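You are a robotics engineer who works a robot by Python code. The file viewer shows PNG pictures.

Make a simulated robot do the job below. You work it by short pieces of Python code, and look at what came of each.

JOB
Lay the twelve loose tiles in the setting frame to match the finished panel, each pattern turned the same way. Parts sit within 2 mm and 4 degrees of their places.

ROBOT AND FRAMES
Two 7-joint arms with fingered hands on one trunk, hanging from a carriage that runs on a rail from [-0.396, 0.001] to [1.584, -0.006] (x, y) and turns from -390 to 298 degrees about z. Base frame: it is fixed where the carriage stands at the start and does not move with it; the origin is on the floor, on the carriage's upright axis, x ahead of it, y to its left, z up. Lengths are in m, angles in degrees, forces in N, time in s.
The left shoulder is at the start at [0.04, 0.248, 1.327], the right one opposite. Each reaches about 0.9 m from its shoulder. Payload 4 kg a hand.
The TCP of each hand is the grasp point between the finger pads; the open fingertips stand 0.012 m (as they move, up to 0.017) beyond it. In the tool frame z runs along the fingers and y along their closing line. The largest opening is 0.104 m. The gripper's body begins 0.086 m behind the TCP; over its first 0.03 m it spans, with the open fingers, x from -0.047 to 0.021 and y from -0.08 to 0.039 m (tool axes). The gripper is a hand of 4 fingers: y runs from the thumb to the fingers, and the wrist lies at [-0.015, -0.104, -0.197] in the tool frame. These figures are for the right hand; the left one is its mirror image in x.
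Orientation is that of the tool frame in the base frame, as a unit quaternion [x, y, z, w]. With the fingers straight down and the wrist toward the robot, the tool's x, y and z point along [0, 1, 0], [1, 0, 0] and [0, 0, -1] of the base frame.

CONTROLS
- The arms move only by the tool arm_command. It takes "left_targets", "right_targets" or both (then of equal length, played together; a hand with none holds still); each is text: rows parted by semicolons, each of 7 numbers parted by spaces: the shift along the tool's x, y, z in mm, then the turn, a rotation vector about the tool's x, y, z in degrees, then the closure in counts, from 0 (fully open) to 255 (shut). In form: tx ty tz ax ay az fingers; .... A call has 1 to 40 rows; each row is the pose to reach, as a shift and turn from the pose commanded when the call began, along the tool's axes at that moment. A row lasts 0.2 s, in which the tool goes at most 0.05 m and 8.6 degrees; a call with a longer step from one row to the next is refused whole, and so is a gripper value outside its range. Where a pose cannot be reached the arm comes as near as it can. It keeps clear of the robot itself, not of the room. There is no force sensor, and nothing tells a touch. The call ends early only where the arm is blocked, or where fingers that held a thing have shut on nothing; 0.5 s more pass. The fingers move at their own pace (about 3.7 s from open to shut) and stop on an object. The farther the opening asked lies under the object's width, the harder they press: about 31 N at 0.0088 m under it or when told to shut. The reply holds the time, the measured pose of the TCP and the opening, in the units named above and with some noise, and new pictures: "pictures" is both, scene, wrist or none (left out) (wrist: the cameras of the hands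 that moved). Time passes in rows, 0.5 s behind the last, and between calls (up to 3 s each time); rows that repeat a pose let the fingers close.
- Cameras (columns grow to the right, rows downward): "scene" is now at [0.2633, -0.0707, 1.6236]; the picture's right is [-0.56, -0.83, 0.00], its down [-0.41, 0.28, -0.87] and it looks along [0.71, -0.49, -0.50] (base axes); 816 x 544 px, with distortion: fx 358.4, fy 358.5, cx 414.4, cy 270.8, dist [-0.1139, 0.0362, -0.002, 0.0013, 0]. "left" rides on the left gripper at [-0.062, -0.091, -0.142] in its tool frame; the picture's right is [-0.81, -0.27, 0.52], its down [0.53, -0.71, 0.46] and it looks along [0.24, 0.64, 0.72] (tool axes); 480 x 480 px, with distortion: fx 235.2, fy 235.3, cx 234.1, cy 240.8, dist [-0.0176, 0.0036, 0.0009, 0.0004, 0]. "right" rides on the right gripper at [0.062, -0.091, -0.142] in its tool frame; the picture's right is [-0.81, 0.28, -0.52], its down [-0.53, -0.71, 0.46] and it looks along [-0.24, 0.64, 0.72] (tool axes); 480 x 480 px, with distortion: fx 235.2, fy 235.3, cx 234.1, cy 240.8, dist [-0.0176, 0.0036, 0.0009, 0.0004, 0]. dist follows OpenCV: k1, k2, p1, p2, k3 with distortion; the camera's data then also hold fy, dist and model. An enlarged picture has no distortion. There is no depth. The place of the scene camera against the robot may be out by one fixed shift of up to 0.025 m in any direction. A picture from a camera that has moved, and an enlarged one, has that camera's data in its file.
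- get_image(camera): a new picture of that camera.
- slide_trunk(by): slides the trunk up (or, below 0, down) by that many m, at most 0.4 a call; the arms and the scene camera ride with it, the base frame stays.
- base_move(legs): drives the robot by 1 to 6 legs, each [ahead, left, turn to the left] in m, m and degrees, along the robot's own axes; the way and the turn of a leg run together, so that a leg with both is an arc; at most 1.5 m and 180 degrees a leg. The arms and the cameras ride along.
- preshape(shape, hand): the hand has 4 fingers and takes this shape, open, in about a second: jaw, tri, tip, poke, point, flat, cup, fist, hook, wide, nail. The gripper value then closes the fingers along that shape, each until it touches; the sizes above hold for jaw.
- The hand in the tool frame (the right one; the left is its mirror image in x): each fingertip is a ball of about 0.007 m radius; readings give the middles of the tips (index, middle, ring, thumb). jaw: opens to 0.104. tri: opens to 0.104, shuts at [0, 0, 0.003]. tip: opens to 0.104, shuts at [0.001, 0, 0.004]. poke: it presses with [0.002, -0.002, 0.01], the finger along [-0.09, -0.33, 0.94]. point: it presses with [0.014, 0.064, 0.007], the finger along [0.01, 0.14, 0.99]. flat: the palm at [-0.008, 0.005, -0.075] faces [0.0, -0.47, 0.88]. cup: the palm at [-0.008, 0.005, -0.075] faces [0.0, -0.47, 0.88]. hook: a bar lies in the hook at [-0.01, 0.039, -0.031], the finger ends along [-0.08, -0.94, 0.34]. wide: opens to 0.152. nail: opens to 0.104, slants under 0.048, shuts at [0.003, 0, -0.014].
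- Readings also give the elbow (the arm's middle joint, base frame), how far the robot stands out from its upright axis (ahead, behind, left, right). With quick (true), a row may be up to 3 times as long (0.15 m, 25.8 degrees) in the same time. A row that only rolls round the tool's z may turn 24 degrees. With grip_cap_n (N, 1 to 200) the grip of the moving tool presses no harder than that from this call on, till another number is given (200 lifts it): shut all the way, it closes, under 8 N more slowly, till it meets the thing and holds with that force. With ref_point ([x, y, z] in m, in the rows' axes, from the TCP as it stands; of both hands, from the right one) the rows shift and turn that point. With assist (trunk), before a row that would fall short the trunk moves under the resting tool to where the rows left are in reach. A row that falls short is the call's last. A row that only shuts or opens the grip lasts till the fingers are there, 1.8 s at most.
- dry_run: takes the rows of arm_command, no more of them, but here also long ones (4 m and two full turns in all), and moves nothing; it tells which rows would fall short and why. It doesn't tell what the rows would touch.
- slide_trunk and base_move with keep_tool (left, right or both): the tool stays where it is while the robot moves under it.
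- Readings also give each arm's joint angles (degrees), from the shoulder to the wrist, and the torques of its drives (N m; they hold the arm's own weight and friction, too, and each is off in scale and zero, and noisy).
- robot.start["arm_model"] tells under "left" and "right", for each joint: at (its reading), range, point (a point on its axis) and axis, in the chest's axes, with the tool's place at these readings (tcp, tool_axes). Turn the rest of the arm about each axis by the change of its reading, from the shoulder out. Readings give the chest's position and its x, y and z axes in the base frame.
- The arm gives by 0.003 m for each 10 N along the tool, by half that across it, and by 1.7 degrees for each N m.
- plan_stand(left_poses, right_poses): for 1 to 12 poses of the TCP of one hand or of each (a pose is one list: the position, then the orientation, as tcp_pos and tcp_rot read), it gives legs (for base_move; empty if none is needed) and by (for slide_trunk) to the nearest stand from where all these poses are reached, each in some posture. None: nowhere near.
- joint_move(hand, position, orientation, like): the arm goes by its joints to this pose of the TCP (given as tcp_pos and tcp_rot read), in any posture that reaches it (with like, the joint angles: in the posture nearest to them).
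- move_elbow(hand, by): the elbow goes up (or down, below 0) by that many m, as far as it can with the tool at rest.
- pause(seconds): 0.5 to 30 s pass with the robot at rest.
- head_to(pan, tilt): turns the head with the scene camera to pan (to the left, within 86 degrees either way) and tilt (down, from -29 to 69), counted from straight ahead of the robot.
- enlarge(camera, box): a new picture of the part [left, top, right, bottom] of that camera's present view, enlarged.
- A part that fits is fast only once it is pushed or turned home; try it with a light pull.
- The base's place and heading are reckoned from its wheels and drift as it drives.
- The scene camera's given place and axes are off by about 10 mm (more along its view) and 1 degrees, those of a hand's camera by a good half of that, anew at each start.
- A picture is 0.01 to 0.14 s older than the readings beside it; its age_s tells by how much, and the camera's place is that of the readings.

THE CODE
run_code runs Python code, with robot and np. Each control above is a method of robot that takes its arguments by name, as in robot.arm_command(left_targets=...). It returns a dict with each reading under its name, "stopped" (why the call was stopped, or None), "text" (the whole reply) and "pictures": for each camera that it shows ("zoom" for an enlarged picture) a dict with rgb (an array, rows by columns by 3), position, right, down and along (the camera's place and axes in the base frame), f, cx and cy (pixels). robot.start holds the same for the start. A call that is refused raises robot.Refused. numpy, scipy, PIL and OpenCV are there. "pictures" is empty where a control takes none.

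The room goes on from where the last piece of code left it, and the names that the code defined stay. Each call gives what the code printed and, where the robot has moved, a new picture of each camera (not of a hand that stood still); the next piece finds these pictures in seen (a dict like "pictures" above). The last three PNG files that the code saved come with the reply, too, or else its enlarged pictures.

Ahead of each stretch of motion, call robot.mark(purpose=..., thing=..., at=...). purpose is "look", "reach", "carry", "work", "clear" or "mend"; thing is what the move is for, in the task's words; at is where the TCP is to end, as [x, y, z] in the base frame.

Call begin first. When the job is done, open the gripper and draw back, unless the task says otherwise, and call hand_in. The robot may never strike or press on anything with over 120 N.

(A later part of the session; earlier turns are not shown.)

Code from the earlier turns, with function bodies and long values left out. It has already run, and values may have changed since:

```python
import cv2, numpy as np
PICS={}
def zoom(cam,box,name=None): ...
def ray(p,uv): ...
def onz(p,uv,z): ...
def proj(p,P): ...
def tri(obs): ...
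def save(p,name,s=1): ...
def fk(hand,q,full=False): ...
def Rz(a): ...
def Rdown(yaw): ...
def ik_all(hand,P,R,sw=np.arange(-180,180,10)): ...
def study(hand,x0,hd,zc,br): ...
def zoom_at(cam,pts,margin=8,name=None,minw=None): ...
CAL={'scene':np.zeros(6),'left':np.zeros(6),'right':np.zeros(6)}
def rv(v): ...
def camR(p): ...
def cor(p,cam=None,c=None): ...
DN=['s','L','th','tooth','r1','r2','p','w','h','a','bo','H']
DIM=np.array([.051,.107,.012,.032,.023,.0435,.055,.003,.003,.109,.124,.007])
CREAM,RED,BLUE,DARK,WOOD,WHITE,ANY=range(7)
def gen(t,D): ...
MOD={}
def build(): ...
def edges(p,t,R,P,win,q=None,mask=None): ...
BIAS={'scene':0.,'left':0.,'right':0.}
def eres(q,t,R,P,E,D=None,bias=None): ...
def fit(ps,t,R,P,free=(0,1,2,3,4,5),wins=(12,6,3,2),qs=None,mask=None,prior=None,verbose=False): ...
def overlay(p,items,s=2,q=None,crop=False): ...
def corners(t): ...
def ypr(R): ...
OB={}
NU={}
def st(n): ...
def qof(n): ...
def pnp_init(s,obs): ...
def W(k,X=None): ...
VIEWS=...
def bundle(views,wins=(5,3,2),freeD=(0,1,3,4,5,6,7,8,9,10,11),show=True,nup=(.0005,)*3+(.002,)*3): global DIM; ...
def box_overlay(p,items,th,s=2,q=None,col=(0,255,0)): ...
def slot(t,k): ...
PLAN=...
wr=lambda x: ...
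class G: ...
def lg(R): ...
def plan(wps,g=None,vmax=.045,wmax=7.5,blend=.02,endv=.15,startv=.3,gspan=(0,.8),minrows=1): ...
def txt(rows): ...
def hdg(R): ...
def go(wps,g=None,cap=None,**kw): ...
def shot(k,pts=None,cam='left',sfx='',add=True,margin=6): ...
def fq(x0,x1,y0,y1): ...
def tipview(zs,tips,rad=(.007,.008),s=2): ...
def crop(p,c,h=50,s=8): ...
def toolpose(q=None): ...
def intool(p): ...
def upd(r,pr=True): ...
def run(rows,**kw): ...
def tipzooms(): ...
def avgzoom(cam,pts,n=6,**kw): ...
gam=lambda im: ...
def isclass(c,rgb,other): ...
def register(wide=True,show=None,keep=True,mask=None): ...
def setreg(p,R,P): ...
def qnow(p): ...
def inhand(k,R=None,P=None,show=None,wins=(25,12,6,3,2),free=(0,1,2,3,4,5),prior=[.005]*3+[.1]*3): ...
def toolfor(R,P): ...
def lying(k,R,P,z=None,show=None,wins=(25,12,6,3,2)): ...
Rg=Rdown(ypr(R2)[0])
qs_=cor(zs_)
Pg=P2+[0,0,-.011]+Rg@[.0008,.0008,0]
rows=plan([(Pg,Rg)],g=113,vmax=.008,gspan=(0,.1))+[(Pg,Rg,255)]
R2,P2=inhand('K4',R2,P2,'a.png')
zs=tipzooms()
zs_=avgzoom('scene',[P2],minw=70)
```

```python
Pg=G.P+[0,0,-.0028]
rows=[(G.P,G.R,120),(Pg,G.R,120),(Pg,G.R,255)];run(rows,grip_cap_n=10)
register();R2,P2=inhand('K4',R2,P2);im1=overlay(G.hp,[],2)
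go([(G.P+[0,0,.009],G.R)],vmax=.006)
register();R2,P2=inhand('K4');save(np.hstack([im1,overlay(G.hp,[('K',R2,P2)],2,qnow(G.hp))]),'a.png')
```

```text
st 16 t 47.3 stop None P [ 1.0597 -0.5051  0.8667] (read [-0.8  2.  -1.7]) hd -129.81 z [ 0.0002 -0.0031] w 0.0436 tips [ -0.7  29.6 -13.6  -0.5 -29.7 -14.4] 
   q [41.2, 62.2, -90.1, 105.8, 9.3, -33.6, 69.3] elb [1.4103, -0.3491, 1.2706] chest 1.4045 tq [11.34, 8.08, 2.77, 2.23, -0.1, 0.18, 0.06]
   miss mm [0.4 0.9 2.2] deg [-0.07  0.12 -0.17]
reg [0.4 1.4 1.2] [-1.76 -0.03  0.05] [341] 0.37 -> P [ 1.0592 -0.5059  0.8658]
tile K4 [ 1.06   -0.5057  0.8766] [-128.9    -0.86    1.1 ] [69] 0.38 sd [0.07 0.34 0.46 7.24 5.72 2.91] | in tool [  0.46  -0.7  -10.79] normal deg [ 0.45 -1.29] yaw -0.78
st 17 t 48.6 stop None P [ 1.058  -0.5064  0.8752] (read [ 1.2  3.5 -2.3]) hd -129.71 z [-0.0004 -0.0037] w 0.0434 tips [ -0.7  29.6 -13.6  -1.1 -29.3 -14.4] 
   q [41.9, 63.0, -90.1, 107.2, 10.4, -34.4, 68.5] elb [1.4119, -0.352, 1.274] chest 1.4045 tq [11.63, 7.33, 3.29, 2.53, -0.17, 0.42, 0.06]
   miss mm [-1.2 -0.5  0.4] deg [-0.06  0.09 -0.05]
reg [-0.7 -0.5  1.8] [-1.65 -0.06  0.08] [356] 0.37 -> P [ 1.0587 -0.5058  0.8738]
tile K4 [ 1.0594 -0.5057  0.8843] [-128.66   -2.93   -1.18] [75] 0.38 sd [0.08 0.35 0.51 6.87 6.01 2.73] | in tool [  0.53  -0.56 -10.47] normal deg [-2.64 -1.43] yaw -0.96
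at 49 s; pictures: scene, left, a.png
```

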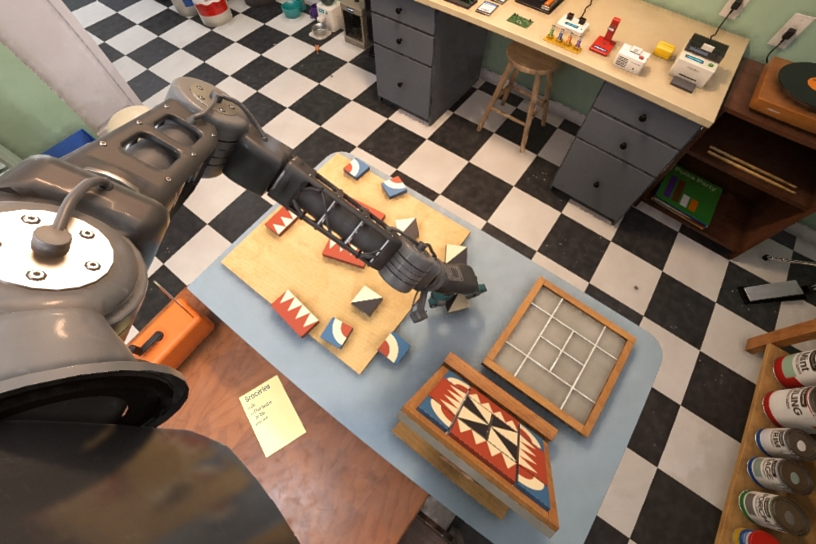

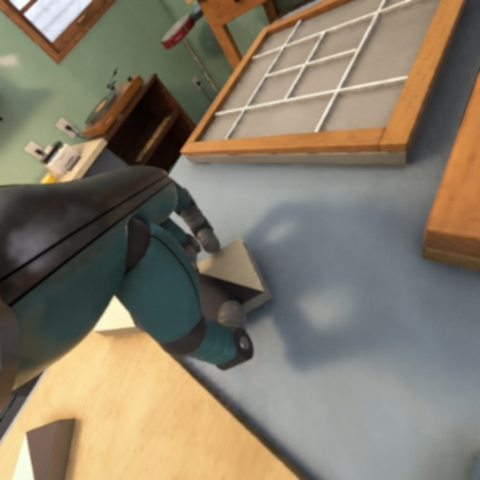

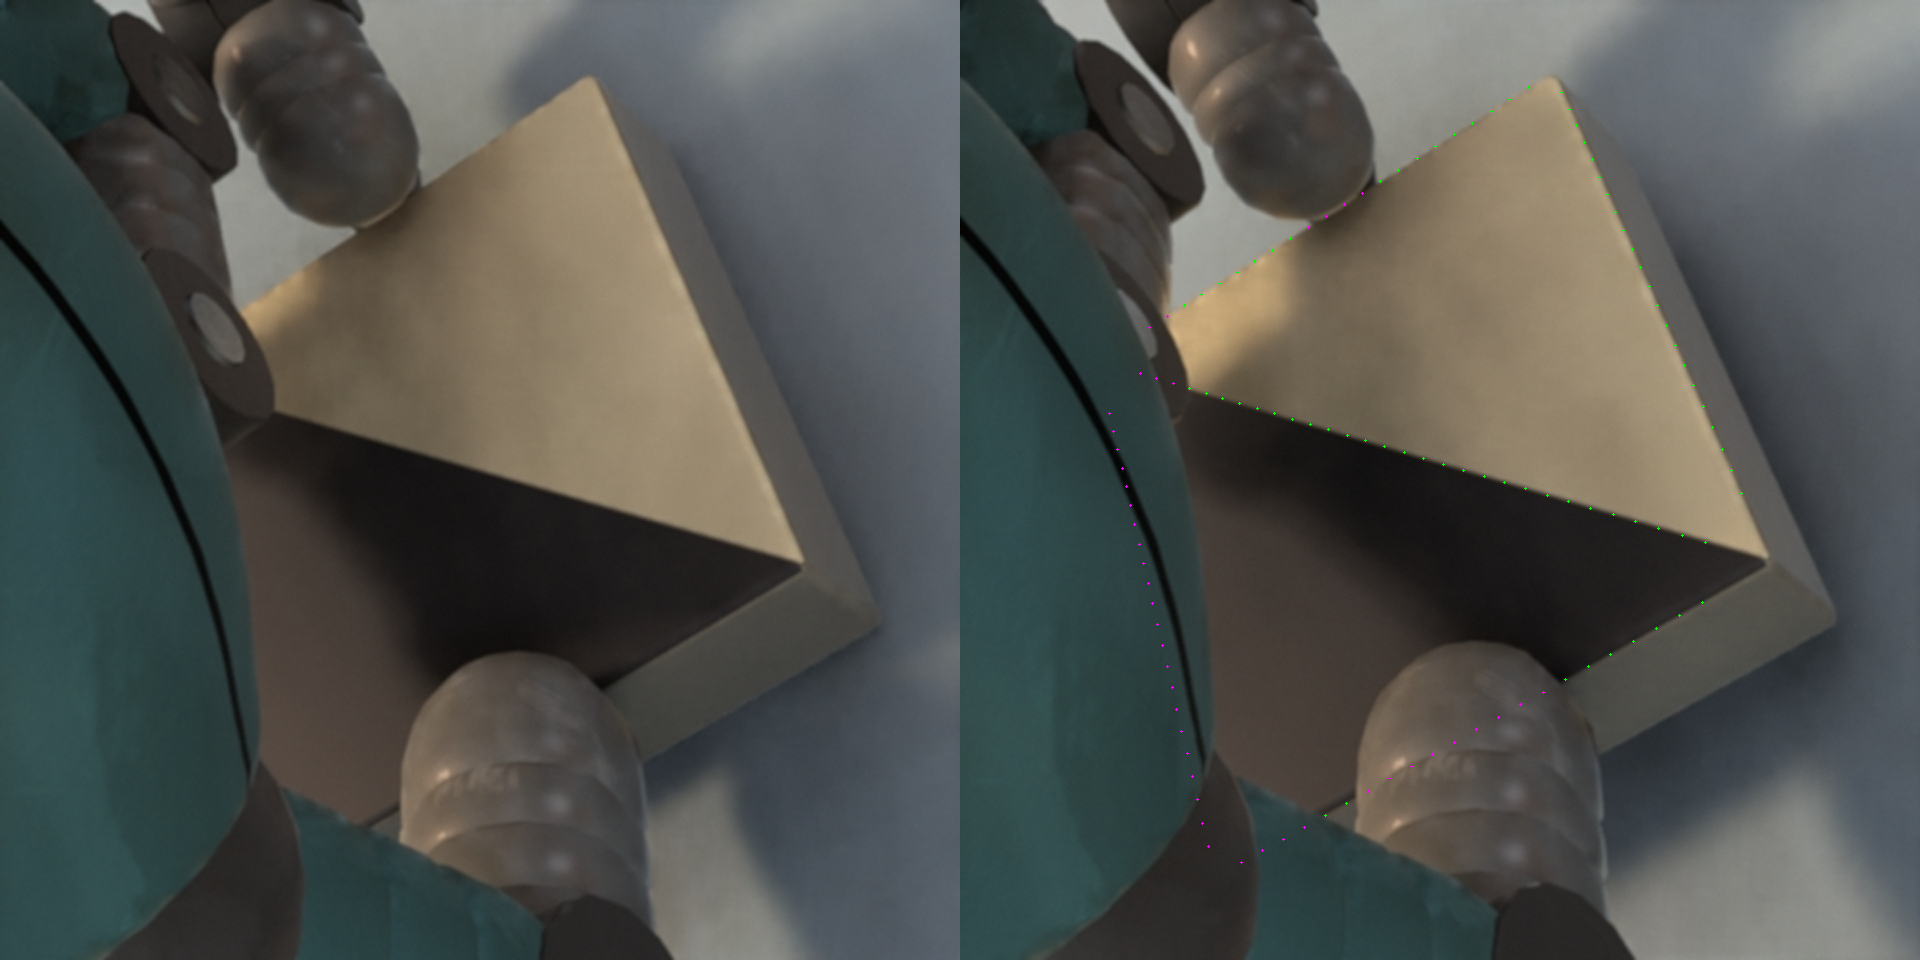

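```python
upd(robot.pause(seconds=2))
register(keep=False);R2,P2=inhand('K4',show='a.png')
```

```text
st 18 t 50.6 stop None P [ 1.058  -0.5066  0.8751] (read [ 1.3  3.6 -2.4]) hd -129.71 z [-0.0007 -0.0034] w 0.0434 tips [ -0.7  29.6 -13.6  -1.1 -29.3 -14.4] 
   q [41.9, 63.0, -90.1, 107.2, 10.4, -34.3, 68.5] elb [1.4119, -0.352, 1.274] chest 1.4045 tq [11.39, 7.66, 3.49, 2.57, -0.21, 0.32, 0.04]
reg [-0.7 -0.5  1.8] [-1.65 -0.06  0.07] [356] 0.36 -> P [ 1.0587 -0.5059  0.8736]
tile K4 [ 1.0595 -0.5059  0.884 ] [-128.64   -2.97   -1.12] [76] 0.42 sd [0.05 0.26 0.34 6.54 4.63 2.73] | in tool [  0.57  -0.51 -10.36] normal deg [-2.64 -1.49] yaw -0.97
at 51 s; pictures: scene, a.png
```

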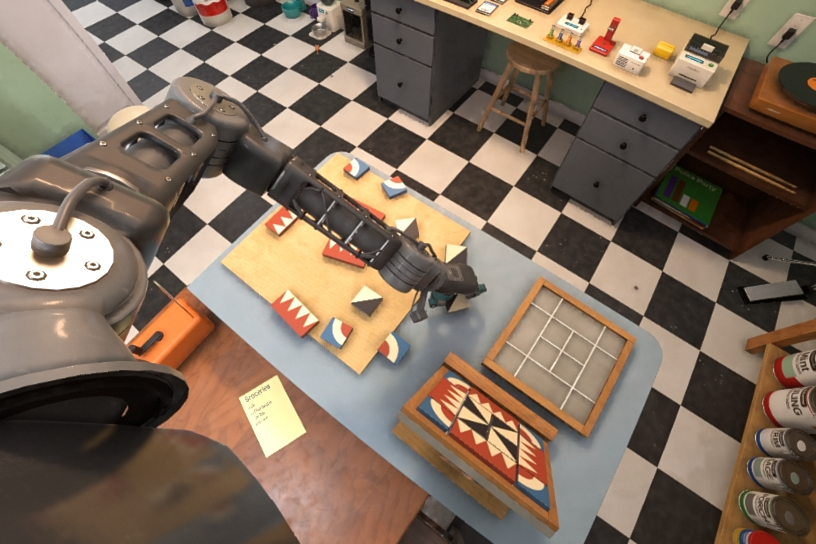

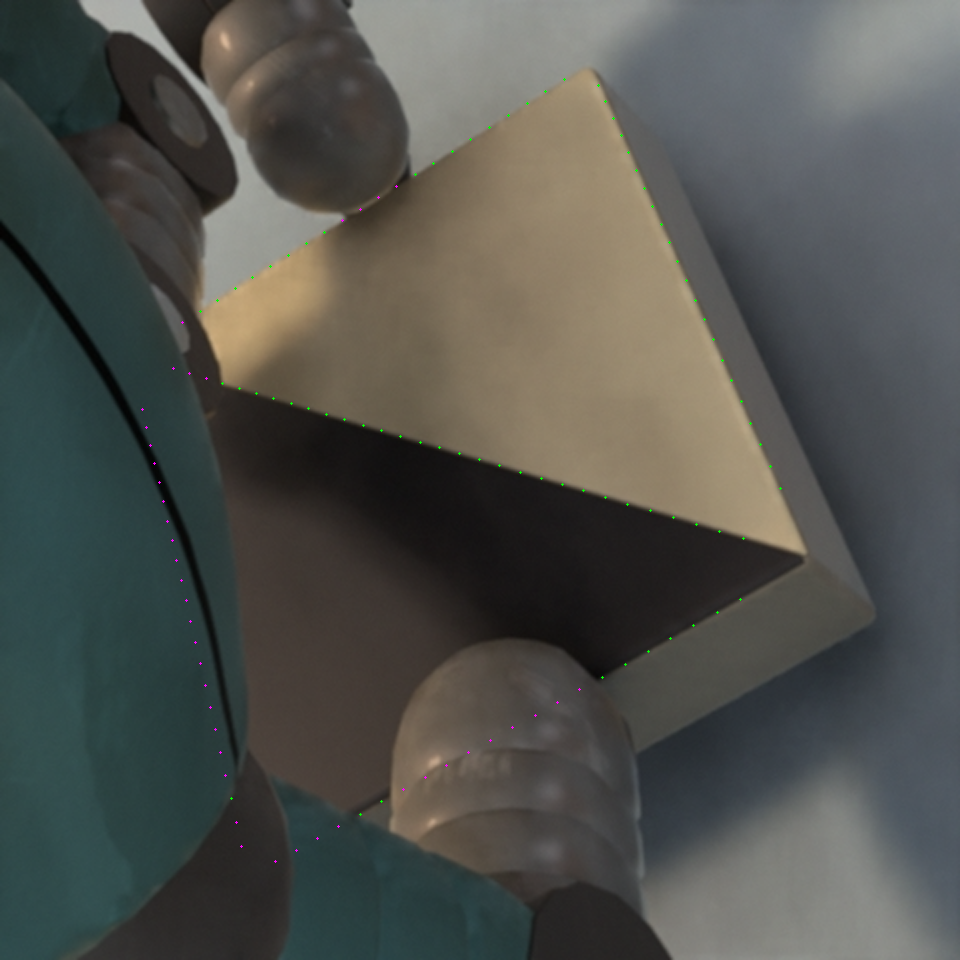

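```python
DN=DN[:12]+['rb','du','dw'];DIM=np.r_[DIM[:12],.0005,0,0]
_gen=gen
def gen(t,D):
    o=_gen(t,D[:12])
    if t=='F':return o
    return [(X,T,n,ci,co,(tuple(-np.array(n,float)) if co==ANY else fn),(0 if t=='K' else vis)) for X,T,n,ci,co,fn,vis in o]
build()
def eres(q,t,R,P,E,D=None,bias=None):
    I,U,Nn=E
    if len(I)==0:return np.zeros(0)
    D=DIM if D is None else D;m=MOD[t];X=m['B'][I]@D
    if t!='F':
        fn=m['fn'][I];v=R.T@(q['position']-P)-X;al=np.arctan2((v*fn).sum(1),v[:,2])[:,None];ez=np.abs(fn).sum(1)[:,None]*np.array([0,0,1.])
        X=X+np.where(al<0,D[12]*((np.cos(al)-1)*fn+(-np.sin(al)-1)*ez),D[13]*fn+D[14]*ez)
    ci=m['ci'][I];sg=np.where((ci==CREAM)|(ci==WHITE),1,np.where(ci==DARK,-.7,0))
    return ((U-proj(q,X@R.T+P))*Nn).sum(1)+sg*(BIAS[q['cam']] if bias is None else bias)
VIEWS=[v for v in VIEWS if v!=('l7_K4','K4')]
OB['K4b']=(Rz(-130),np.array([1.0600,-0.5050,0.878]));OB['K4c']=(Rz(-129.1),np.array([1.0606,-0.5044,0.878]));OB['K4d']=(Rz(-128.9),np.array([1.0602,-0.5052,0.878]))
VIEWS+=[('l11_K4','K4b'),('l12_K4','K4b'),('l13_K4','K4b'),('l15_K4','K4c'),('l16_K4','K4d')]
bundle(VIEWS,wins=(10,5,3,2),freeD=(0,1,3,4,5,6,7,8,9,10,11,12,13,14),nup=(.001,)*3+(.0015,)*3,show=True)
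```

```text
{'s': 49.98, 'L': 104.24, 'th': 13.0, 'tooth': 32.77, 'r1': 25.01, 'r2': 42.57, 'p': 54.12, 'w': 2.74, 'h': 3.66, 'a': 107.03, 'bo': 121.92, 'H': 7.6, 'rb': 1.06, 'du': -0.12, 'dw': -0.59} sd s 0.14130790372014512 {'scene': 0.05, 'left': 0.25, 'right': 0.17}
scene [  0.1646  12.0897  26.6007   1.1314  12.3219 -11.1611] sd [1.7 1.9 3.6 0.4 2.4 4.9]
left [-1.8974  0.763  -1.9689  3.0792 -2.8956  1.072 ] sd [2.1 1.9 2.7 2.8 2.5 3.9]
l0 [-0.4  0.8  1.2  0.7 -2.6 -0.2]
l1 [ 0.   0.1 -0.1  0.8 -1.8  0.9]
l11 [ 0.7  0.2 -0.4 -0.8 -0.3 -0.4]
l12 [-0.2 -0.3  0.7 -0.3  1.   1. ]
l13 [ 0.7 -0.3 -0.6 -0.5 -0.  -0.2]
l15 [ 0.4  0.9 -0.9 -0.1  0.4 -0.8]
l16 [-1.  -1.   0.3 -0.4 -0.5 -0.9]
l17 [-0.1  0.4 -0.5 -0.3  0.1  0.2]
l3 [-0.7 -0.5 -0.7  1.4  0.5  0. ]
l5 [-0.   0.6  0.9  0.6  1.5 -0.2]
l8 [-0.4 -0.2  1.2 -0.1 -0.9  0.5]
l9 [ 0.4  0.  -0.1 -0.2  0.   0.1]
r0 [ 8.2 -3.6  4.8  1.6  7.1 -0.4]
s0 [ 0.5  6.3 -4.5  0.4  0.8 -0.3]
s1 [-0.  0.  0.  0.  0. -0.]
B1 [ 1.47   -0.6631  0.8899] [176.14   0.     0.  ] [  1.9   2.6 100. ]
B2 [ 1.3516 -0.6715  0.8899] [64.71  0.    0.  ] [  1.7   2.  100. ]
B3 [ 1.2181 -0.2971  0.8899] [8.38 0.   0.  ] [  1.4   1.5 100. ]
B4 [ 1.1015 -0.3437  0.886 ] [178.45  -0.21 -11.38] [1.2 1.1 3.7]
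F [ 0.8139 -0.5409  0.881 ] [-1.64  0.    0.  ] [1.2 1.6 3.7]
K1 [ 1.2508 -0.591   0.8899] [44.62  0.    0.  ] [  1.3   1.6 100. ]
K2 [ 1.2117 -0.3903  0.8899] [1.27 0.   0.  ] [  1.2   1.4 100. ]
K3 [ 1.1151 -0.5983  0.8881] [ 32.17  -0.23 -12.59] [1.2 1.1 3.7]
K4 [ 1.0529 -0.5127  0.8809] [-131.21    0.      0.  ] [1.  1.  3.7]
K4b [ 1.0599 -0.5047  0.8814] [-130.02    0.      0.  ] [1.  1.  3.7]
K4c [ 1.0604 -0.5045  0.8807] [-129.1    0.     0. ] [1.1 1.1 3.7]
K4d [ 1.0602 -0.5051  0.8807] [-128.86    0.      0.  ] [1.1 1.1 3.7]
R1 [ 1.5122 -0.4469  0.8899] [-90.25   0.     0.  ] [  1.6   2.8 100. ]
R2 [ 1.3651 -0.5605  0.8899] [-174.33    0.      0.  ] [  1.4   2.  100. ]
R3 [ 1.3255 -0.457   0.8899] [17.16  0.    0.  ] [  1.3   1.9 100. ]
R4 [ 1.3194 -0.2755  0.8899] [-6.64  0.    0.  ] [  1.6   1.9 100. ]
[('s1_K4', 'K4', 118, 0.45), ('s1_K3', 'K3', 114, 0.24), ('s1_K1', 'K1', 96, 0.23), ('s1_K2', 'K2', 98, 0.24), ('s1_B1', 'B1', 108, 0.19), ('s1_B2', 'B2', 60, 0.27), ('s1_B3', 'B3', 108, 0.2), ('s1_B4', 'B4', 130, 0.4), ('s1_R1', 'R1', 178, 0.12), ('s1_R2', 'R2', 178, 0.13), ('s1_R3', 'R3', 137, 0.1), ('s1_R4', 'R4', 178, 0.17), ('s1_fA', 'F', 305, 0.26), ('s1_fB', 'F', 297, 0.29), ('s1_fC', 'F', 318, 0.26), ('s1_fD', 'F', 218, 0.33), ('s0_frame', 'F', 507, 0.18), ('s0_frame', 'K4', 116, 0.13), ('r0_frame', 'F', 354, 0.22), ('l0_frame', 'F', 372, 0.23), ('l1_fA', 'F', 106, 0.32), ('l1_fB', 'F', 47, 0.46), ('s0_tiles', 'R1', 174, 0.12), ('s0_tiles', 'R2', 158, 0.11), ('s0_tiles', 'R3', 121, 0.12), ('s0_tiles', 'R4', 111, 0.33), ('s0_tiles', 'B1', 104, 0.24), ('s0_tiles', 'B2', 81, 0.2), ('s0_tiles', 'K1', 95, 0.3), ('s0_tiles', 'K2', 96, 0.12), ('s0_tiles', 'K3', 76, 0.16), ('s0_tiles', 'K4', 117, 0.15), ('r0_tiles', 'K1', 70, 0.22), ('r0_tiles', 'K2', 94, 0.19),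 ('r0_tiles', 'K3', 72, 0.07), ('r0_tiles', 'K4', 113, 0.11), ('r0_tiles', 'R2', 116, 0.15), ('r0_tiles', 'R3', 83, 0.12), ('l0_frame', 'K4', 113, 0.12), ('l0_frame', 'K3', 74, 0.11), ('r0_frame', 'K4', 110, 0.08), ('l1_K4', 'K4', 118, 0.44), ('l1_K3', 'K3', 118, 0.35), ('l1_K1', 'K1', 96, 0.37), ('l1_K2', 'K2', 99, 0.3), ('l1_B4', 'B4', 97, 0.22), ('l1_B3', 'B3', 99, 0.24), ('l1_R1', 'R1', 196, 0.18), ('l1_B2', 'B2', 86, 0.14), ('l1_R4', 'R4', 137, 0.15), ('l3_F', 'F', 475, 0.38), ('l3_K4', 'K4', 118, 0.7), ('l3_F0', 'F', 191, 0.28), ('l3_F1', 'F', 186, 0.22), ('l3_F2', 'F', 191, 0.3), ('l3_F3', 'F', 212, 0.23), ('l5_K4', 'K4', 79, 0.91), ('l5_F', 'F', 429, 0.44), ('l8_F', 'F', 383, 0.31), ('l9_F', 'F', 449, 0.24), ('l11_F', 'F', 413, 0.36), ('l12_F', 'F', 409, 0.33), ('l13_F', 'F', 366, 0.32), ('l15_F', 'F', 339, 0.33), ('l16_F', 'F', 339, 0.31), ('l17_F', 'F', 357, 0.33), ('l11_K4', 'K4b', 80, 0.57), ('l12_K4', 'K4b', 82, 0.71), ('l13_K4', 'K4b', 54, 0.58), ('l15_K4', 'K4c', 51, 0.22), ('l16_K4', 'K4d', 52, 0.19)]
at 51 s; pictures: none, as the robot has not moved
```

```python
m=MOD['K'];grp=np.repeat(np.arange(5),[30,22,22,22,22])
for n,k in VIEWS:
    if k[0]=='K' and n[0]=='l' and n[1:3] not in('0_',) or (n[:2]=='s1' and k[0]=='K'):
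        q=qof(n);R,P=OB[k];E=edges(PICS[n],'K',R,P,5,q);r_=eres(q,'K',R,P,E);v=R.T@(q['position']-P);mm=np.linalg.norm(v)/q['f']*1000
        s='%-8s'%n
        for g_ in range(5):
            sel=grp[E[0]]==g_;fn=m['fn'][grp==g_][0];vv=v-fn*.025
            s+=' | a%4d n%2d %+.2f'%(np.degrees(np.arctan2(vv@fn,vv[2])),sel.sum(),np.median(r_[sel])*mm if sel.any() else 0)
        print(s)
z=avgzoom('left',[P2+R2@[.022,.022,0]],minw=30);z2_=avgzoom('left',[P2+R2@[-.022,-.022,0]],minw=30);z3=avgzoom('left',[P2+R2@[.022,-.022,0]],minw=30)
save(np.hstack([z2_['rgb'],z3['rgb']]),'a.png',2)
```

```text
s1_K4    | a   0 n30 +0.33 | a  17 n22 -0.03 | a -15 n22 -0.05 | a -20 n22 -0.00 | a  11 n22 -0.02
s1_K3    | a   0 n30 +0.12 | a -24 n22 -0.03 | a  14 n22 +0.01 | a  21 n17 -0.11 | a -18 n22 -0.07
s1_K1    | a   0 n30 +0.11 | a -34 n22 +0.06 | a   3 n22 -0.09 | a  31 n 0 +0.00 | a  -7 n22 -0.07
s1_K2    | a   0 n30 +0.09 | a -15 n22 +0.01 | a -19 n22 +0.10 | a  12 n22 -0.07 | a  16 n 1 -0.30
l1_K4    | a   0 n30 +0.29 | a   8 n22 +0.14 | a  -5 n22 +0.11 | a -13 n22 -0.02 | a   0 n22 +0.05
l1_K3    | a   0 n30 +0.13 | a -17 n22 +0.03 | a   6 n22 +0.03 | a  13 n22 -0.21 | a -11 n22 -0.20
l1_K1    | a   0 n30 +0.08 | a -32 n22 +0.16 | a  -9 n22 +0.01 | a  27 n 0 +0.00 | a   4 n22 -0.26
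l1_K2    | a   0 n30 +0.11 | a   0 n22 +0.05 | a -25 n22 +0.10 | a  -5 n22 -0.09 | a  20 n 3 -0.37
l3_K4    | a   0 n30 +0.24 | a   7 n22 +0.02 | a -23 n22 +0.03 | a -18 n22 -0.03 | a  13 n22 -0.15
l3_K2    | a   0 n 0 +0.00 | a  -2 n 0 +0.00 | a -34 n 0 +0.00 | a  -8 n 0 +0.00 | a  25 n 0 +0.00
l5_K4    | a   0 n30 +0.00 | a  13 n22 -0.02 | a -36 n22 +0.25 | a -28 n16 -0.03 | a  23 n11 -0.39
l11_K4   | a   0 n30 +0.07 | a  11 n22 +0.08 | a -37 n22 +0.21 | a -28 n10 +0.01 | a  23 n18 -0.16
l12_K4   | a   0 n30 +0.01 | a  14 n22 -0.00 | a -38 n22 +0.26 | a -30 n18 -0.01 | a  24 n12 -0.32
l13_K4   | a   0 n18 +0.12 | a  15 n22 +0.03 | a -39 n12 +0.12 | a -31 n 4 +0.05 | a  25 n10 -0.12
l15_K4   | a   0 n25 -0.00 | a  15 n22 +0.00 | a -41 n17 +0.05 | a -33 n 1 -0.21 | a  27 n 8 -0.31
l16_K4   | a   0 n24 -0.00 | a  15 n22 +0.00 | a -42 n14 +0.04 | a -33 n 1 +0.26 | a  27 n 9 -0.29
at 51 s; pictures: a.png
```

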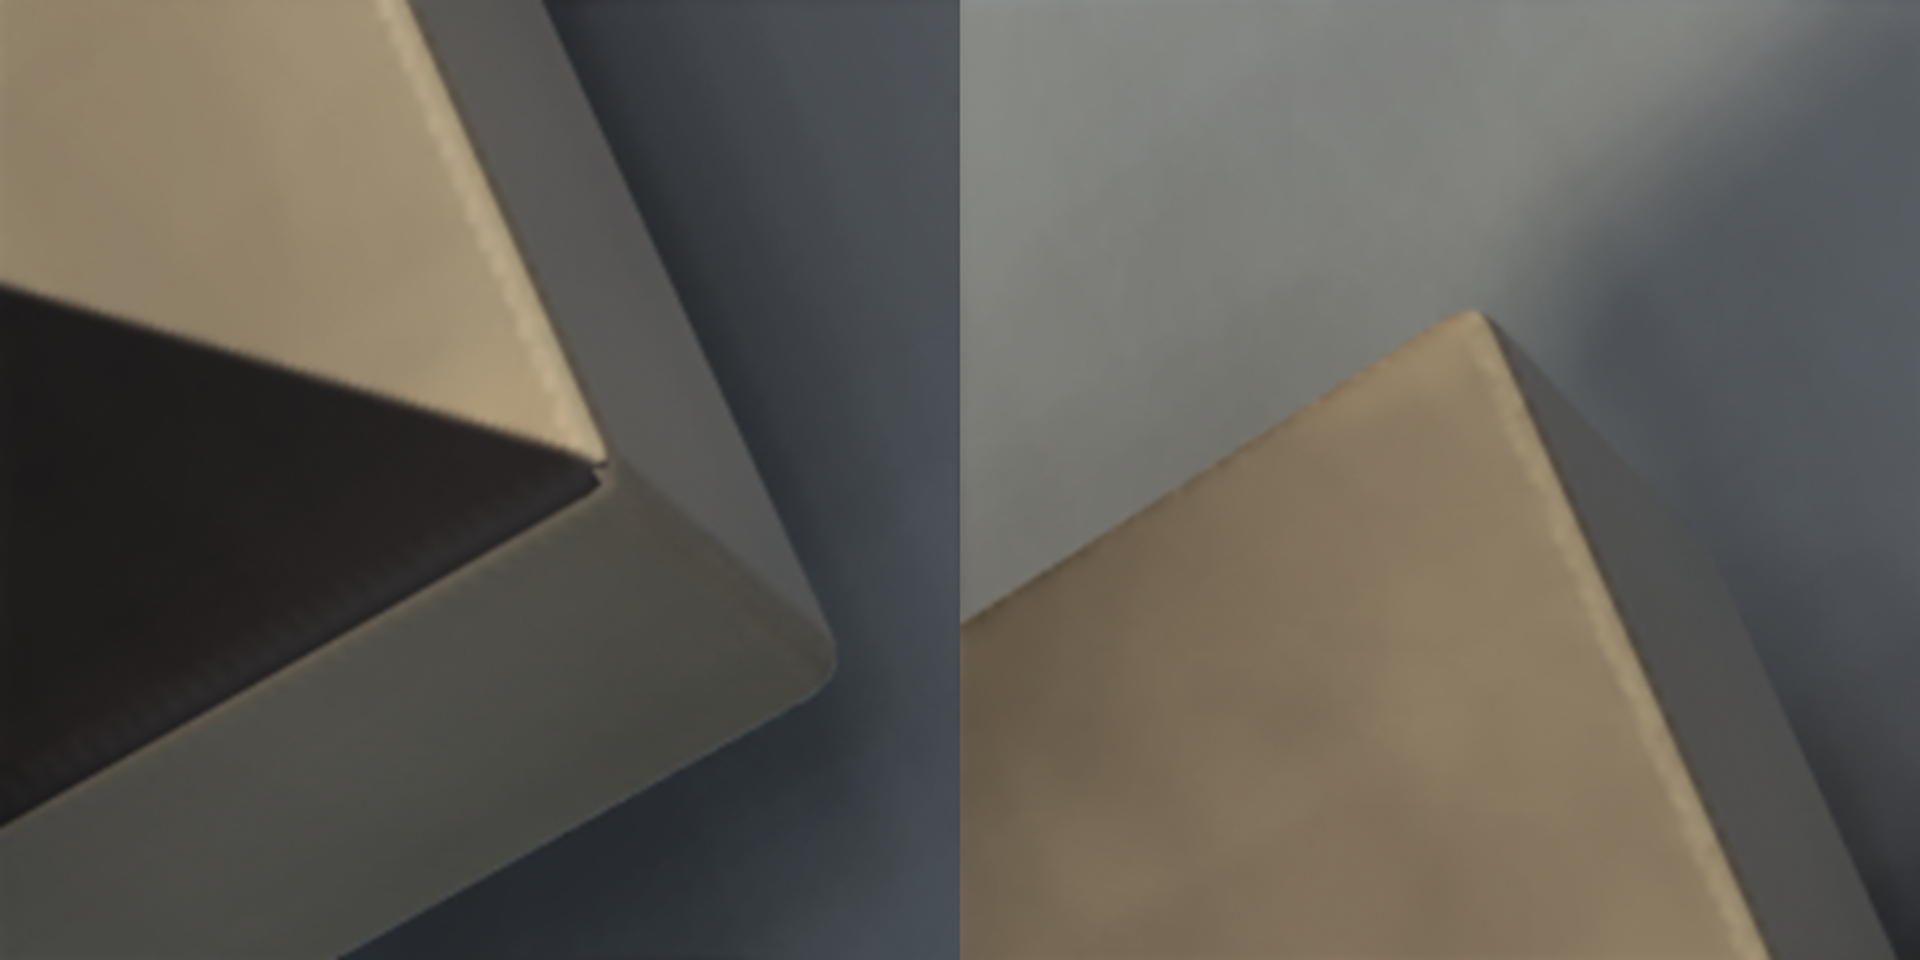

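```python
DN=DN[:15]+['dg'];DIM=np.r_[DIM[:12],.001,0,-.001,.0002]
def gen(t,D):
    o=_gen(t,D[:12])
    if t=='F':return o
    return [(X+(D[15]*np.array(n)*.7071 if co==DARK else 0),T,n,ci,co,(tuple(-np.array(n,float)) if co==ANY else fn),(0 if t=='K' else vis)) for X,T,n,ci,co,fn,vis in o]
build()
bundle(VIEWS,wins=(8,5,4),freeD=(0,1,3,4,5,6,7,8,9,10,11,12,13,14,15),nup=(.001,)*3+(.0015,)*3,show=True)
```

```text
{'s': 49.91, 'L': 104.14, 'th': 13.0, 'tooth': 32.33, 'r1': 24.99, 'r2': 42.41, 'p': 54.11, 'w': 2.55, 'h': 3.64, 'a': 107.01, 'bo': 121.85, 'H': 7.65, 'rb': 0.95, 'du': -0.04, 'dw': -0.33, 'dg': 0.36} sd s 0.1407561921380128 {'scene': 0.22, 'left': 0.45, 'right': 0.27}
scene [ -0.0263  11.9193  26.8274   1.0137  12.5607 -11.3499] sd [1.7 1.9 3.6 0.4 2.4 4.9]
left [-2.0453  0.7099 -1.8083  3.374  -2.5511  1.0105] sd [2.1 1.9 2.7 2.8 2.5 3.9]
l0 [-0.1  0.6  1.4  0.4 -2.8 -0.4]
l1 [ 0.   0.1 -0.1  0.4 -2.   0.7]
l11 [ 0.8  0.1 -0.5 -1.1 -0.7 -0.5]
l12 [-0.3 -0.3  0.9  0.   1.3  1.2]
l13 [ 0.7 -0.2 -0.6 -0.5  0.1 -0.5]
l15 [ 0.4  0.9 -0.9  0.2  0.4 -1. ]
l16 [-0.9 -1.   0.4 -0.1 -0.4 -1.1]
l17 [-0.1  0.4 -0.5 -0.2  0.3  0.1]
l3 [-0.7 -0.4 -0.8  1.2  0.2 -0.1]
l5 [-0.2  0.5  1.   0.6  1.9  0.4]
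l8 [-0.4 -0.2  1.2 -0.1 -0.9  0.5]
l9 [ 0.5  0.  -0.1 -0.3 -0.2  0.1]
r0 [ 8.5 -3.7  5.1  1.7  6.9 -0.5]
s0 [ 0.9  6.4 -4.3  0.5  0.4 -0.1]
s1 [-0.  0.  0.  0.  0. -0.]
B1 [ 1.4698 -0.663   0.8901] [176.02   0.     0.  ] [  1.9   2.6 100. ]
B2 [ 1.3515 -0.6714  0.8901] [64.76  0.    0.  ] [  1.7   2.  100. ]
B3 [ 1.2181 -0.2971  0.8901] [8.42 0.   0.  ] [  1.4   1.5 100. ]
B4 [ 1.1015 -0.3439  0.8861] [178.46   0.11 -11.73] [1.2 1.1 3.7]
F [ 0.814  -0.5409  0.8812] [-1.63  0.    0.  ] [1.2 1.6 3.7]
K1 [ 1.2505 -0.5909  0.8901] [44.62  0.    0.  ] [  1.3   1.6 100. ]
K2 [ 1.2114 -0.3902  0.8901] [1.28 0.   0.  ] [  1.2   1.4 100. ]
K3 [ 1.115  -0.5983  0.8881] [ 32.2   -0.29 -12.65] [1.2 1.1 3.7]
K4 [ 1.0531 -0.5127  0.881 ] [-131.25    0.      0.  ] [1.  1.  3.7]
K4b [ 1.0599 -0.5048  0.8812] [-130.05    0.      0.  ] [1.  1.  3.7]
K4c [ 1.0607 -0.5039  0.8814] [-129.11    0.      0.  ] [1.1 1.  3.7]
K4d [ 1.0604 -0.5045  0.8813] [-128.89    0.      0.  ] [1.1 1.  3.7]
R1 [ 1.5119 -0.4468  0.8901] [-90.25   0.     0.  ] [  1.6   2.8 100. ]
R2 [ 1.365  -0.5604  0.8901] [-174.32    0.      0.  ] [  1.4   2.  100. ]
R3 [ 1.3254 -0.4569  0.8901] [17.18  0.    0.  ] [  1.3   1.9 100. ]
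R4 [ 1.3194 -0.2755  0.8901] [-6.63  0.    0.  ] [  1.6   1.9 100. ]
[('s1_K4', 'K4', 118, 0.22), ('s1_K3', 'K3', 113, 0.14), ('s1_K1', 'K1', 96, 0.15), ('s1_K2', 'K2', 97, 0.08), ('s1_B1', 'B1', 108, 0.14), ('s1_B2', 'B2', 59, 0.29), ('s1_B3', 'B3', 108, 0.19), ('s1_B4', 'B4', 130, 0.38), ('s1_R1', 'R1', 178, 0.13), ('s1_R2', 'R2', 178, 0.1), ('s1_R3', 'R3', 137, 0.08), ('s1_R4', 'R4', 178, 0.19), ('s1_fA', 'F', 305, 0.26), ('s1_fB', 'F', 297, 0.34), ('s1_fC', 'F', 320, 0.29), ('s1_fD', 'F', 218, 0.38), ('s0_frame', 'F', 511, 0.29), ('s0_frame', 'K4', 117, 0.07), ('r0_frame', 'F', 344, 0.26), ('l0_frame', 'F', 371, 0.36), ('l1_fA', 'F', 105, 0.37), ('l1_fB', 'F', 47, 0.53), ('s0_tiles', 'R1', 173, 0.14), ('s0_tiles', 'R2', 158, 0.07), ('s0_tiles', 'R3', 121, 0.08), ('s0_tiles', 'R4', 114, 0.71), ('s0_tiles', 'B1', 104, 0.22), ('s0_tiles', 'B2', 82, 0.16), ('s0_tiles', 'K1', 95, 0.32), ('s0_tiles', 'K2', 95, 0.11), ('s0_tiles', 'K3', 76, 0.19), ('s0_tiles', 'K4', 118, 0.07), ('r0_tiles', 'K1', 70, 0.21), ('r0_tiles', 'K2', 95, 0.22), ('r0_tiles', 'K3', 73, 0.07), ('r0_tiles', 'K4', 113, 0.07), ('r0_tiles', 'R2', 117, 0.44), ('r0_tiles', 'R3', 84, 0.17), ('l0_frame', 'K4', 112, 0.11), ('l0_frame', 'K3', 74, 0.18), ('r0_frame', 'K4', 111, 0.05), ('l1_K4', 'K4', 118, 0.25), ('l1_K3', 'K3', 118, 0.2), ('l1_K1', 'K1', 96, 0.22), ('l1_K2', 'K2', 98, 0.17), ('l1_B4', 'B4', 96, 0.23), ('l1_B3', 'B3', 99, 0.24), ('l1_R1', 'R1', 196, 0.17), ('l1_B2', 'B2', 86, 0.17), ('l1_R4', 'R4', 137, 0.17), ('l3_F', 'F', 474, 0.38), ('l3_K4', 'K4', 118, 0.19), ('l3_F0', 'F', 191, 0.26), ('l3_F1', 'F', 184, 0.2), ('l3_F2', 'F', 190, 0.28), ('l3_F3', 'F', 213, 0.2), ('l5_K4', 'K4', 100, 0.15), ('l5_F', 'F', 432, 0.55), ('l8_F', 'F', 388, 0.49), ('l9_F', 'F', 453, 0.39), ('l11_F', 'F', 416, 0.51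), ('l12_F', 'F', 408, 0.47), ('l13_F', 'F', 365, 0.43), ('l15_F', 'F', 342, 0.47), ('l16_F', 'F', 340, 0.54), ('l17_F', 'F', 358, 0.52), ('l11_K4', 'K4b', 102, 0.14), ('l12_K4', 'K4b', 103, 0.31), ('l13_K4', 'K4b', 66, 0.22), ('l15_K4', 'K4c', 70, 0.23), ('l16_K4', 'K4d', 68, 0.15)]
at 51 s; pictures: none, as the robot has not moved
```

```python
from matplotlib.path import Path
```

```text
Traceback (most recent call last):
  File "code38", line 1, in <module>
    from matplotlib.path import Path
ModuleNotFoundError: No module named 'matplotlib'
at 51 s; pictures: none, as the robot has not moved
```

```python
HM=np.zeros((480,480),np.uint8);cv2.fillPoly(HM,[np.array([(0,180),(165,161),(203,205),(224,245),(215,258),(203,264),(206,305),(222,297),(246,300),(260,357),(215,380),(160,354),(122,303),(60,364),(0,416)])],1)
PLACED={}
def mkmask(extra=(),skip=None):
    boxes=[(k[0],*v) for k,v in PLACED.items() if k!=skip]+list(extra)
    def f(q,X):
        ok=np.ones(len(X),bool)
        if q['cam']=='left':
            c=(X-q['position'])@camR(q);u=np.clip(c[:,:2]/c[:,2:]*235.2+[234.1,240.8],0,479).astype(int);ok&=HM[u[:,1],u[:,0]]==0
        for t,R,P in boxes:
            hi=corners(t)[2]+.0006;lo=-hi;lo[2]=-DIM[2];a=(X-P)@R;d=(q['position']-X)@R
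            t0=(lo-a)/d;t1=(hi-a)/d;tn=np.minimum(t0,t1).max(1);tf=np.maximum(t0,t1).min(1);ok&=~((tn<tf)&(tf>0))
        return ok
    return f
def measure(k,show='a.png',held=True,R=None,P=None):
    """register both cameras on the frame, then fit tile k in both"""
    if R is None: R,P=G.R@G.hR,G.P+G.R@G.hP
    pt=shot(k,corners(k[0])@R.T+P,add=False,margin=10);R,P,i=fit([pt],k[0],R,P,wins=(25,12,6,3),prior=[.004]*3+[.08]*3,qs=[qnow(pt)],mask=mkmask(skip=k))
    mk=mkmask([(k[0],R,P)]);c=OB['F'][0].T@(P-OB['F'][1]);cx,cy=np.clip(c[:2],-.03,.03)
    ps=[shot('F',fq(*b),sfx=str(j),add=False,margin=0) for j,b in enumerate([(-.122,cx,-.122,cy),(-.122,cx,cy,.122),(cx,.122,-.122,cy),(cx,.122,cy,.122)])]
    RF,PF,iF=fit(ps,'F',*OB['F'],wins=(12,6,3,2),prior=[.002]*3+[.004]*3,mask=mk)
    q0=qnow(pt);setreg(ps[0],RF,PF);q=qnow(pt);A=camR(q)@camR(q0).T;R,P=A@R,A@(P-q0['position'])+q['position']
    for p in ps:p['mask']=mk
    s=shot(k,[P],cam='scene',add=False);s2=shot('F',fq(-.12,.12,-.12,.12),cam='scene',add=False)
    RS,PS,iS=fit([s,s2],'F',*OB['F'],free=(0,1,5),wins=(4,2,1.5),mask=mk);qs=cor(s);A=OB['F'][0]@RS.T;R0=camR(s)
    NU['s%d'%G.n]=np.r_[R0.T@(A@(qs['position']-PS)+OB['F'][1]-s['position']),lg(R0.T@A@camR(qs))]-CAL['scene']
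    print('reg hand',((PF-OB['F'][1])*1000).round(1),ypr(RF),iF['n'],iF['rms'],'scene',((PS-OB['F'][1])*1000).round(2),ypr(RS)[0],iS['n'],iS['rms'])
    Rs,Ps=slot(k[0],PLAN[k][0]);RFw=OB['F'][0]
    rel=lambda R,P:'%s yaw %.2f tilt(x,y) %s'%((RFw.T@(P-Ps)*1000).round(2),np.degrees(lg(R@Rs.T))[2],np.degrees(lg(R@Rs.T))[:2].round(2))
    mo=mkmask(skip=k)
    R,P,i=fit([pt],k[0],R,P,wins=(4,2),prior=[.004]*3+[.08]*3,qs=[q],mask=mo);print(' hand only',rel(R,P),i['n'],i['rms'])
    R1,P1,i=fit([s],k[0],R,P,free=(0,1,5),wins=(5,3,2),prior=[.002]*3+[.02]*3,qs=[qnow(s)],mask=mo);print(' scene only',rel(R1,P1),i['n'],i['rms'])
    R,P,i=fit([pt,s,s],k[0],R,P,wins=(4,2,1.5),prior=[.004]*3+[.08]*3,qs=[q,qnow(s),qnow(s)],mask=mo);print(' both',rel(R,P),i['n'],i['rms'])
    if held:
        G.hR=G.R.T@R;G.hP=G.R.T@(P-G.P);print(' in tool',(G.hP*1000).round(2),'normal deg',np.degrees(G.hR[:2,2]).round(2))
    G.tR,G.tP=R,P
    if show:
        it=[(k[0],R,P),('F',*OB['F'])];im=overlay(s,it,3,qnow(s));c=proj(qnow(s),P)[0]*3
        save(np.hstack([overlay(pt,it,2,q),cv2.getRectSubPix(im,(960,960),(float(c[0]),float(c[1])))]),show,.8)
    return R,P
def carry(k,hover=.0075,H=.03,via=(),R0=None):
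    Rs,Ps=slot(k[0],PLAN[k][0]);Pe,Re=toolfor(Rs,Ps+[0,0,hover]);zc=Pe[2]-hover+H
    robot.mark(purpose='carry',thing=NAME[k[0]],at=toolfor(Rs,Ps)[0].tolist())
    return go([([G.P[0],G.P[1],zc],G.R if R0 is None else R0),*via,([Pe[0],Pe[1],zc],Re),(Pe,Re)],vmax=.035,blend=.009,startv=.15,endv=.1)
NAME={'K':'black and cream centre tile','R':'red border tile','B':'blue corner tile'}
G.R,G.P=toolpose();register(keep=False);inhand('K4')
carry('K4');measure('K4');
```

```text
reg [-0.7 -0.4 -0.1] [-1.62 -0.03  0.01] [353] 0.34 -> P [ 1.0584 -0.5067  0.8751]
tile K4 [ 1.0598 -0.5045  0.8889] [-128.61   -1.83   -2.16] [72] 0.12 sd [0.07 0.32 0.47 5.72 5.64 1.98] | in tool [ -0.26  -2.51 -13.75] normal deg [-2.79  0.05] yaw -1.09
st 19 t 53.5 stop stopped in row 13 (left hand): the held thing left the tool; the commanded pose is now the measured one P [ 0.782  -0.5653  0.89  ] (read [ 1.1  3.4 -5.2]) hd 176.92 z [-0.0052  0.0479] w 0.0238 tips [ -4.   18.7 -14.3  -3.4 -19.3 -14.9] 
   q [61.3, 14.7, -94.8, 48.4, 112.1, -36.9, -55.6] elb [1.1445, -0.4126, 1.2476] chest 1.4044 tq [20.41, 0.4, 2.51, 0.85, 0.47, 0.38, 0.1]
   miss mm [-1.7  1.4  2.1] deg [-0.04  0.4  -0.36]
!! off clock: 53.5
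left_tcp_pos: [0.7831, -0.5619, 0.8848]
left_tcp_rot: [-0.688, 0.725, 0.019, 0.016]
left_grip_width: 0.0238
left_shape: nail
left_fingertips: [[-0.004, 0.0187, -0.0143], [0.0084, -0.0042, -0.0476], [0.0251, -0.0073, -0.0559], [-0.0034, -0.0193, -0.0149]]
left_joint angles: [61.3, 14.7, -94.8, 48.4, 112.1, -36.9, -55.6]
left_joint torques: [20.41, 0.4, 2.51, 0.85, 0.47, 0.38, 0.1]
left_
reg hand [ 1.9 -1.3  2. ] [-1.73 -0.04 -0.  ] [6, 127, 227, 240] 0.29 scene [0.04 0.   0.  ] -1.63 [226, 364] 0.31
 hand only [-1.25 -0.38  7.12] yaw -0.27 tilt(x,y) [-0.23  1.38] [19] 0.76
 scene only [-2.43 -1.1   7.12] yaw -0.40 tilt(x,y) [-0.23  1.38] [23] 0.3
 both [ 0.52  0.42 10.58] yaw -0.11 tilt(x,y) [-0.79  0.77] [18, 23, 23] 0.28
 in tool [  1.45  -6.52 -16.87] normal deg [-3.56 -0.29]
at 54 s; pictures: scene, left, a.png
```

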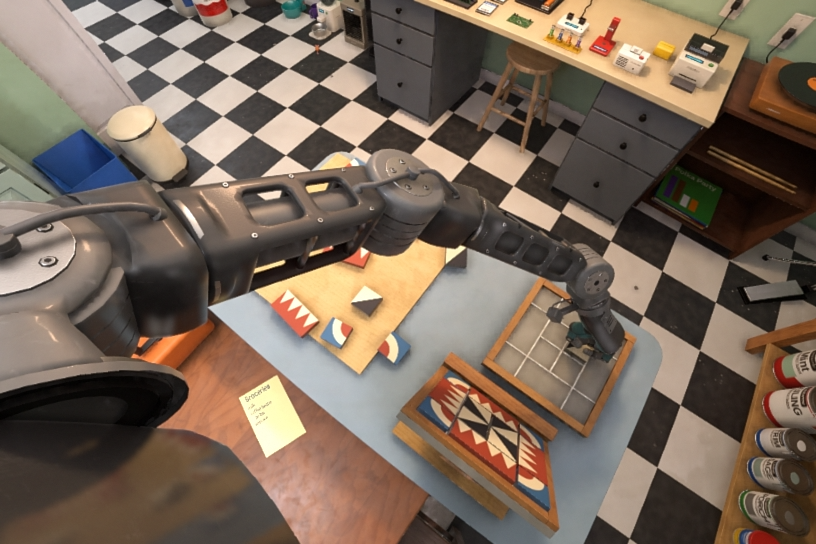

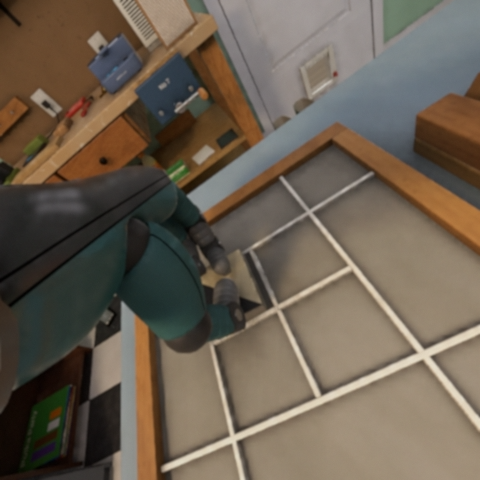

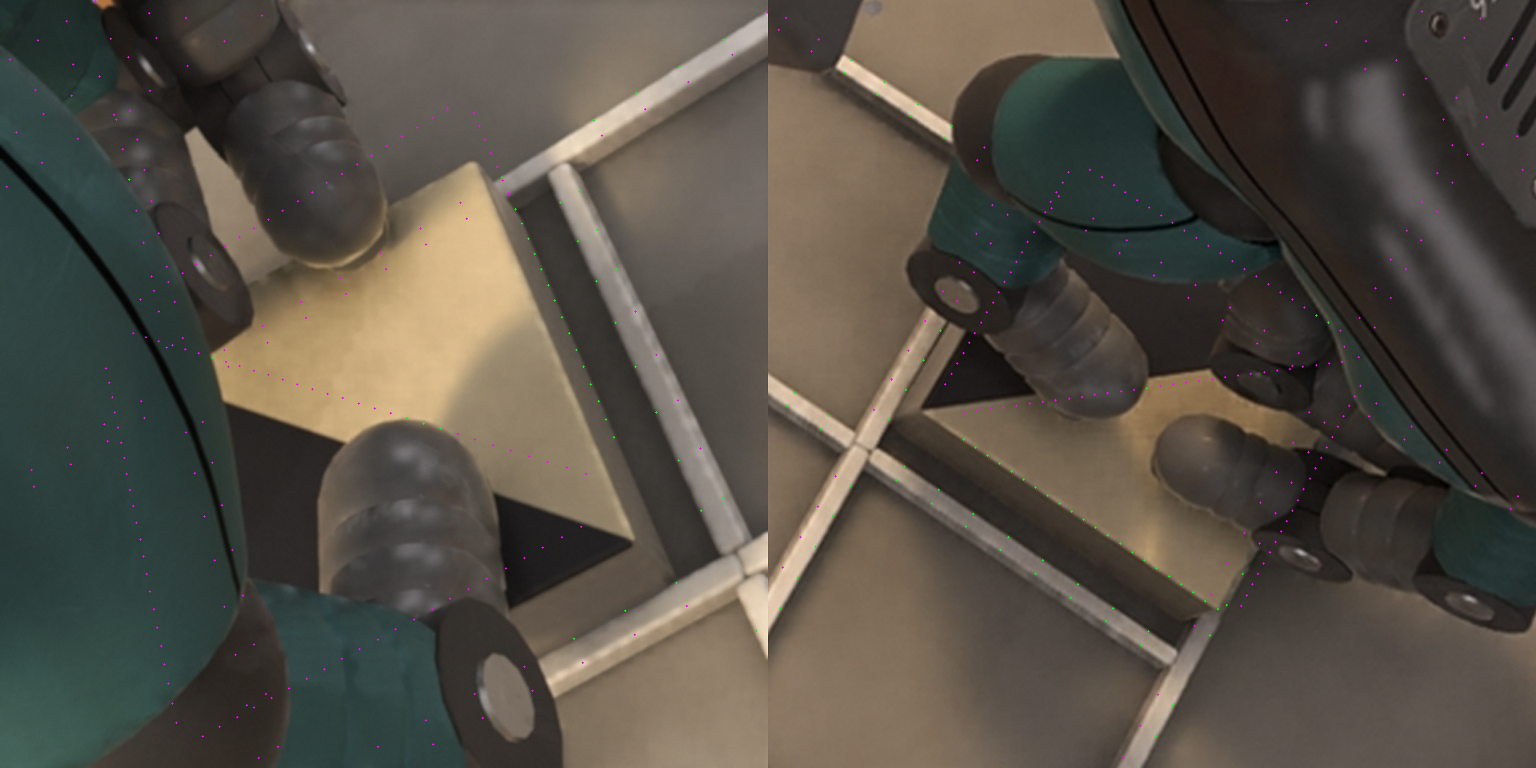

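```python
Rs,Ps=slot('K',2)
R,P=measure('K4',held=False,R=rv([-.07,0,0])@Rs,P=Ps+[0,-.0065,.002])
print(G.P,hdg(G.R))
```

```text
reg hand [ 2.  -1.2  2.1] [-1.74 -0.03 -0.  ] [5, 126, 224, 239] 0.29 scene [ 0.1  -0.05  0.  ] -1.62 [225, 365] 0.27
 hand only [ 0.01 -3.97  2.4 ] yaw 0.06 tilt(x,y) [-4.6   0.55] [39] 0.16
 scene only [-0.04 -4.07  2.4 ] yaw -0.05 tilt(x,y) [-4.6   0.56] [48] 0.6
 both [ 0.11 -3.93  2.68] yaw 0.05 tilt(x,y) [-4.74  0.44] [36, 47, 47] 0.38
[ 0.7802 -0.5643  0.8881] 177.06047249494497
at 54 s; pictures: a.png
```

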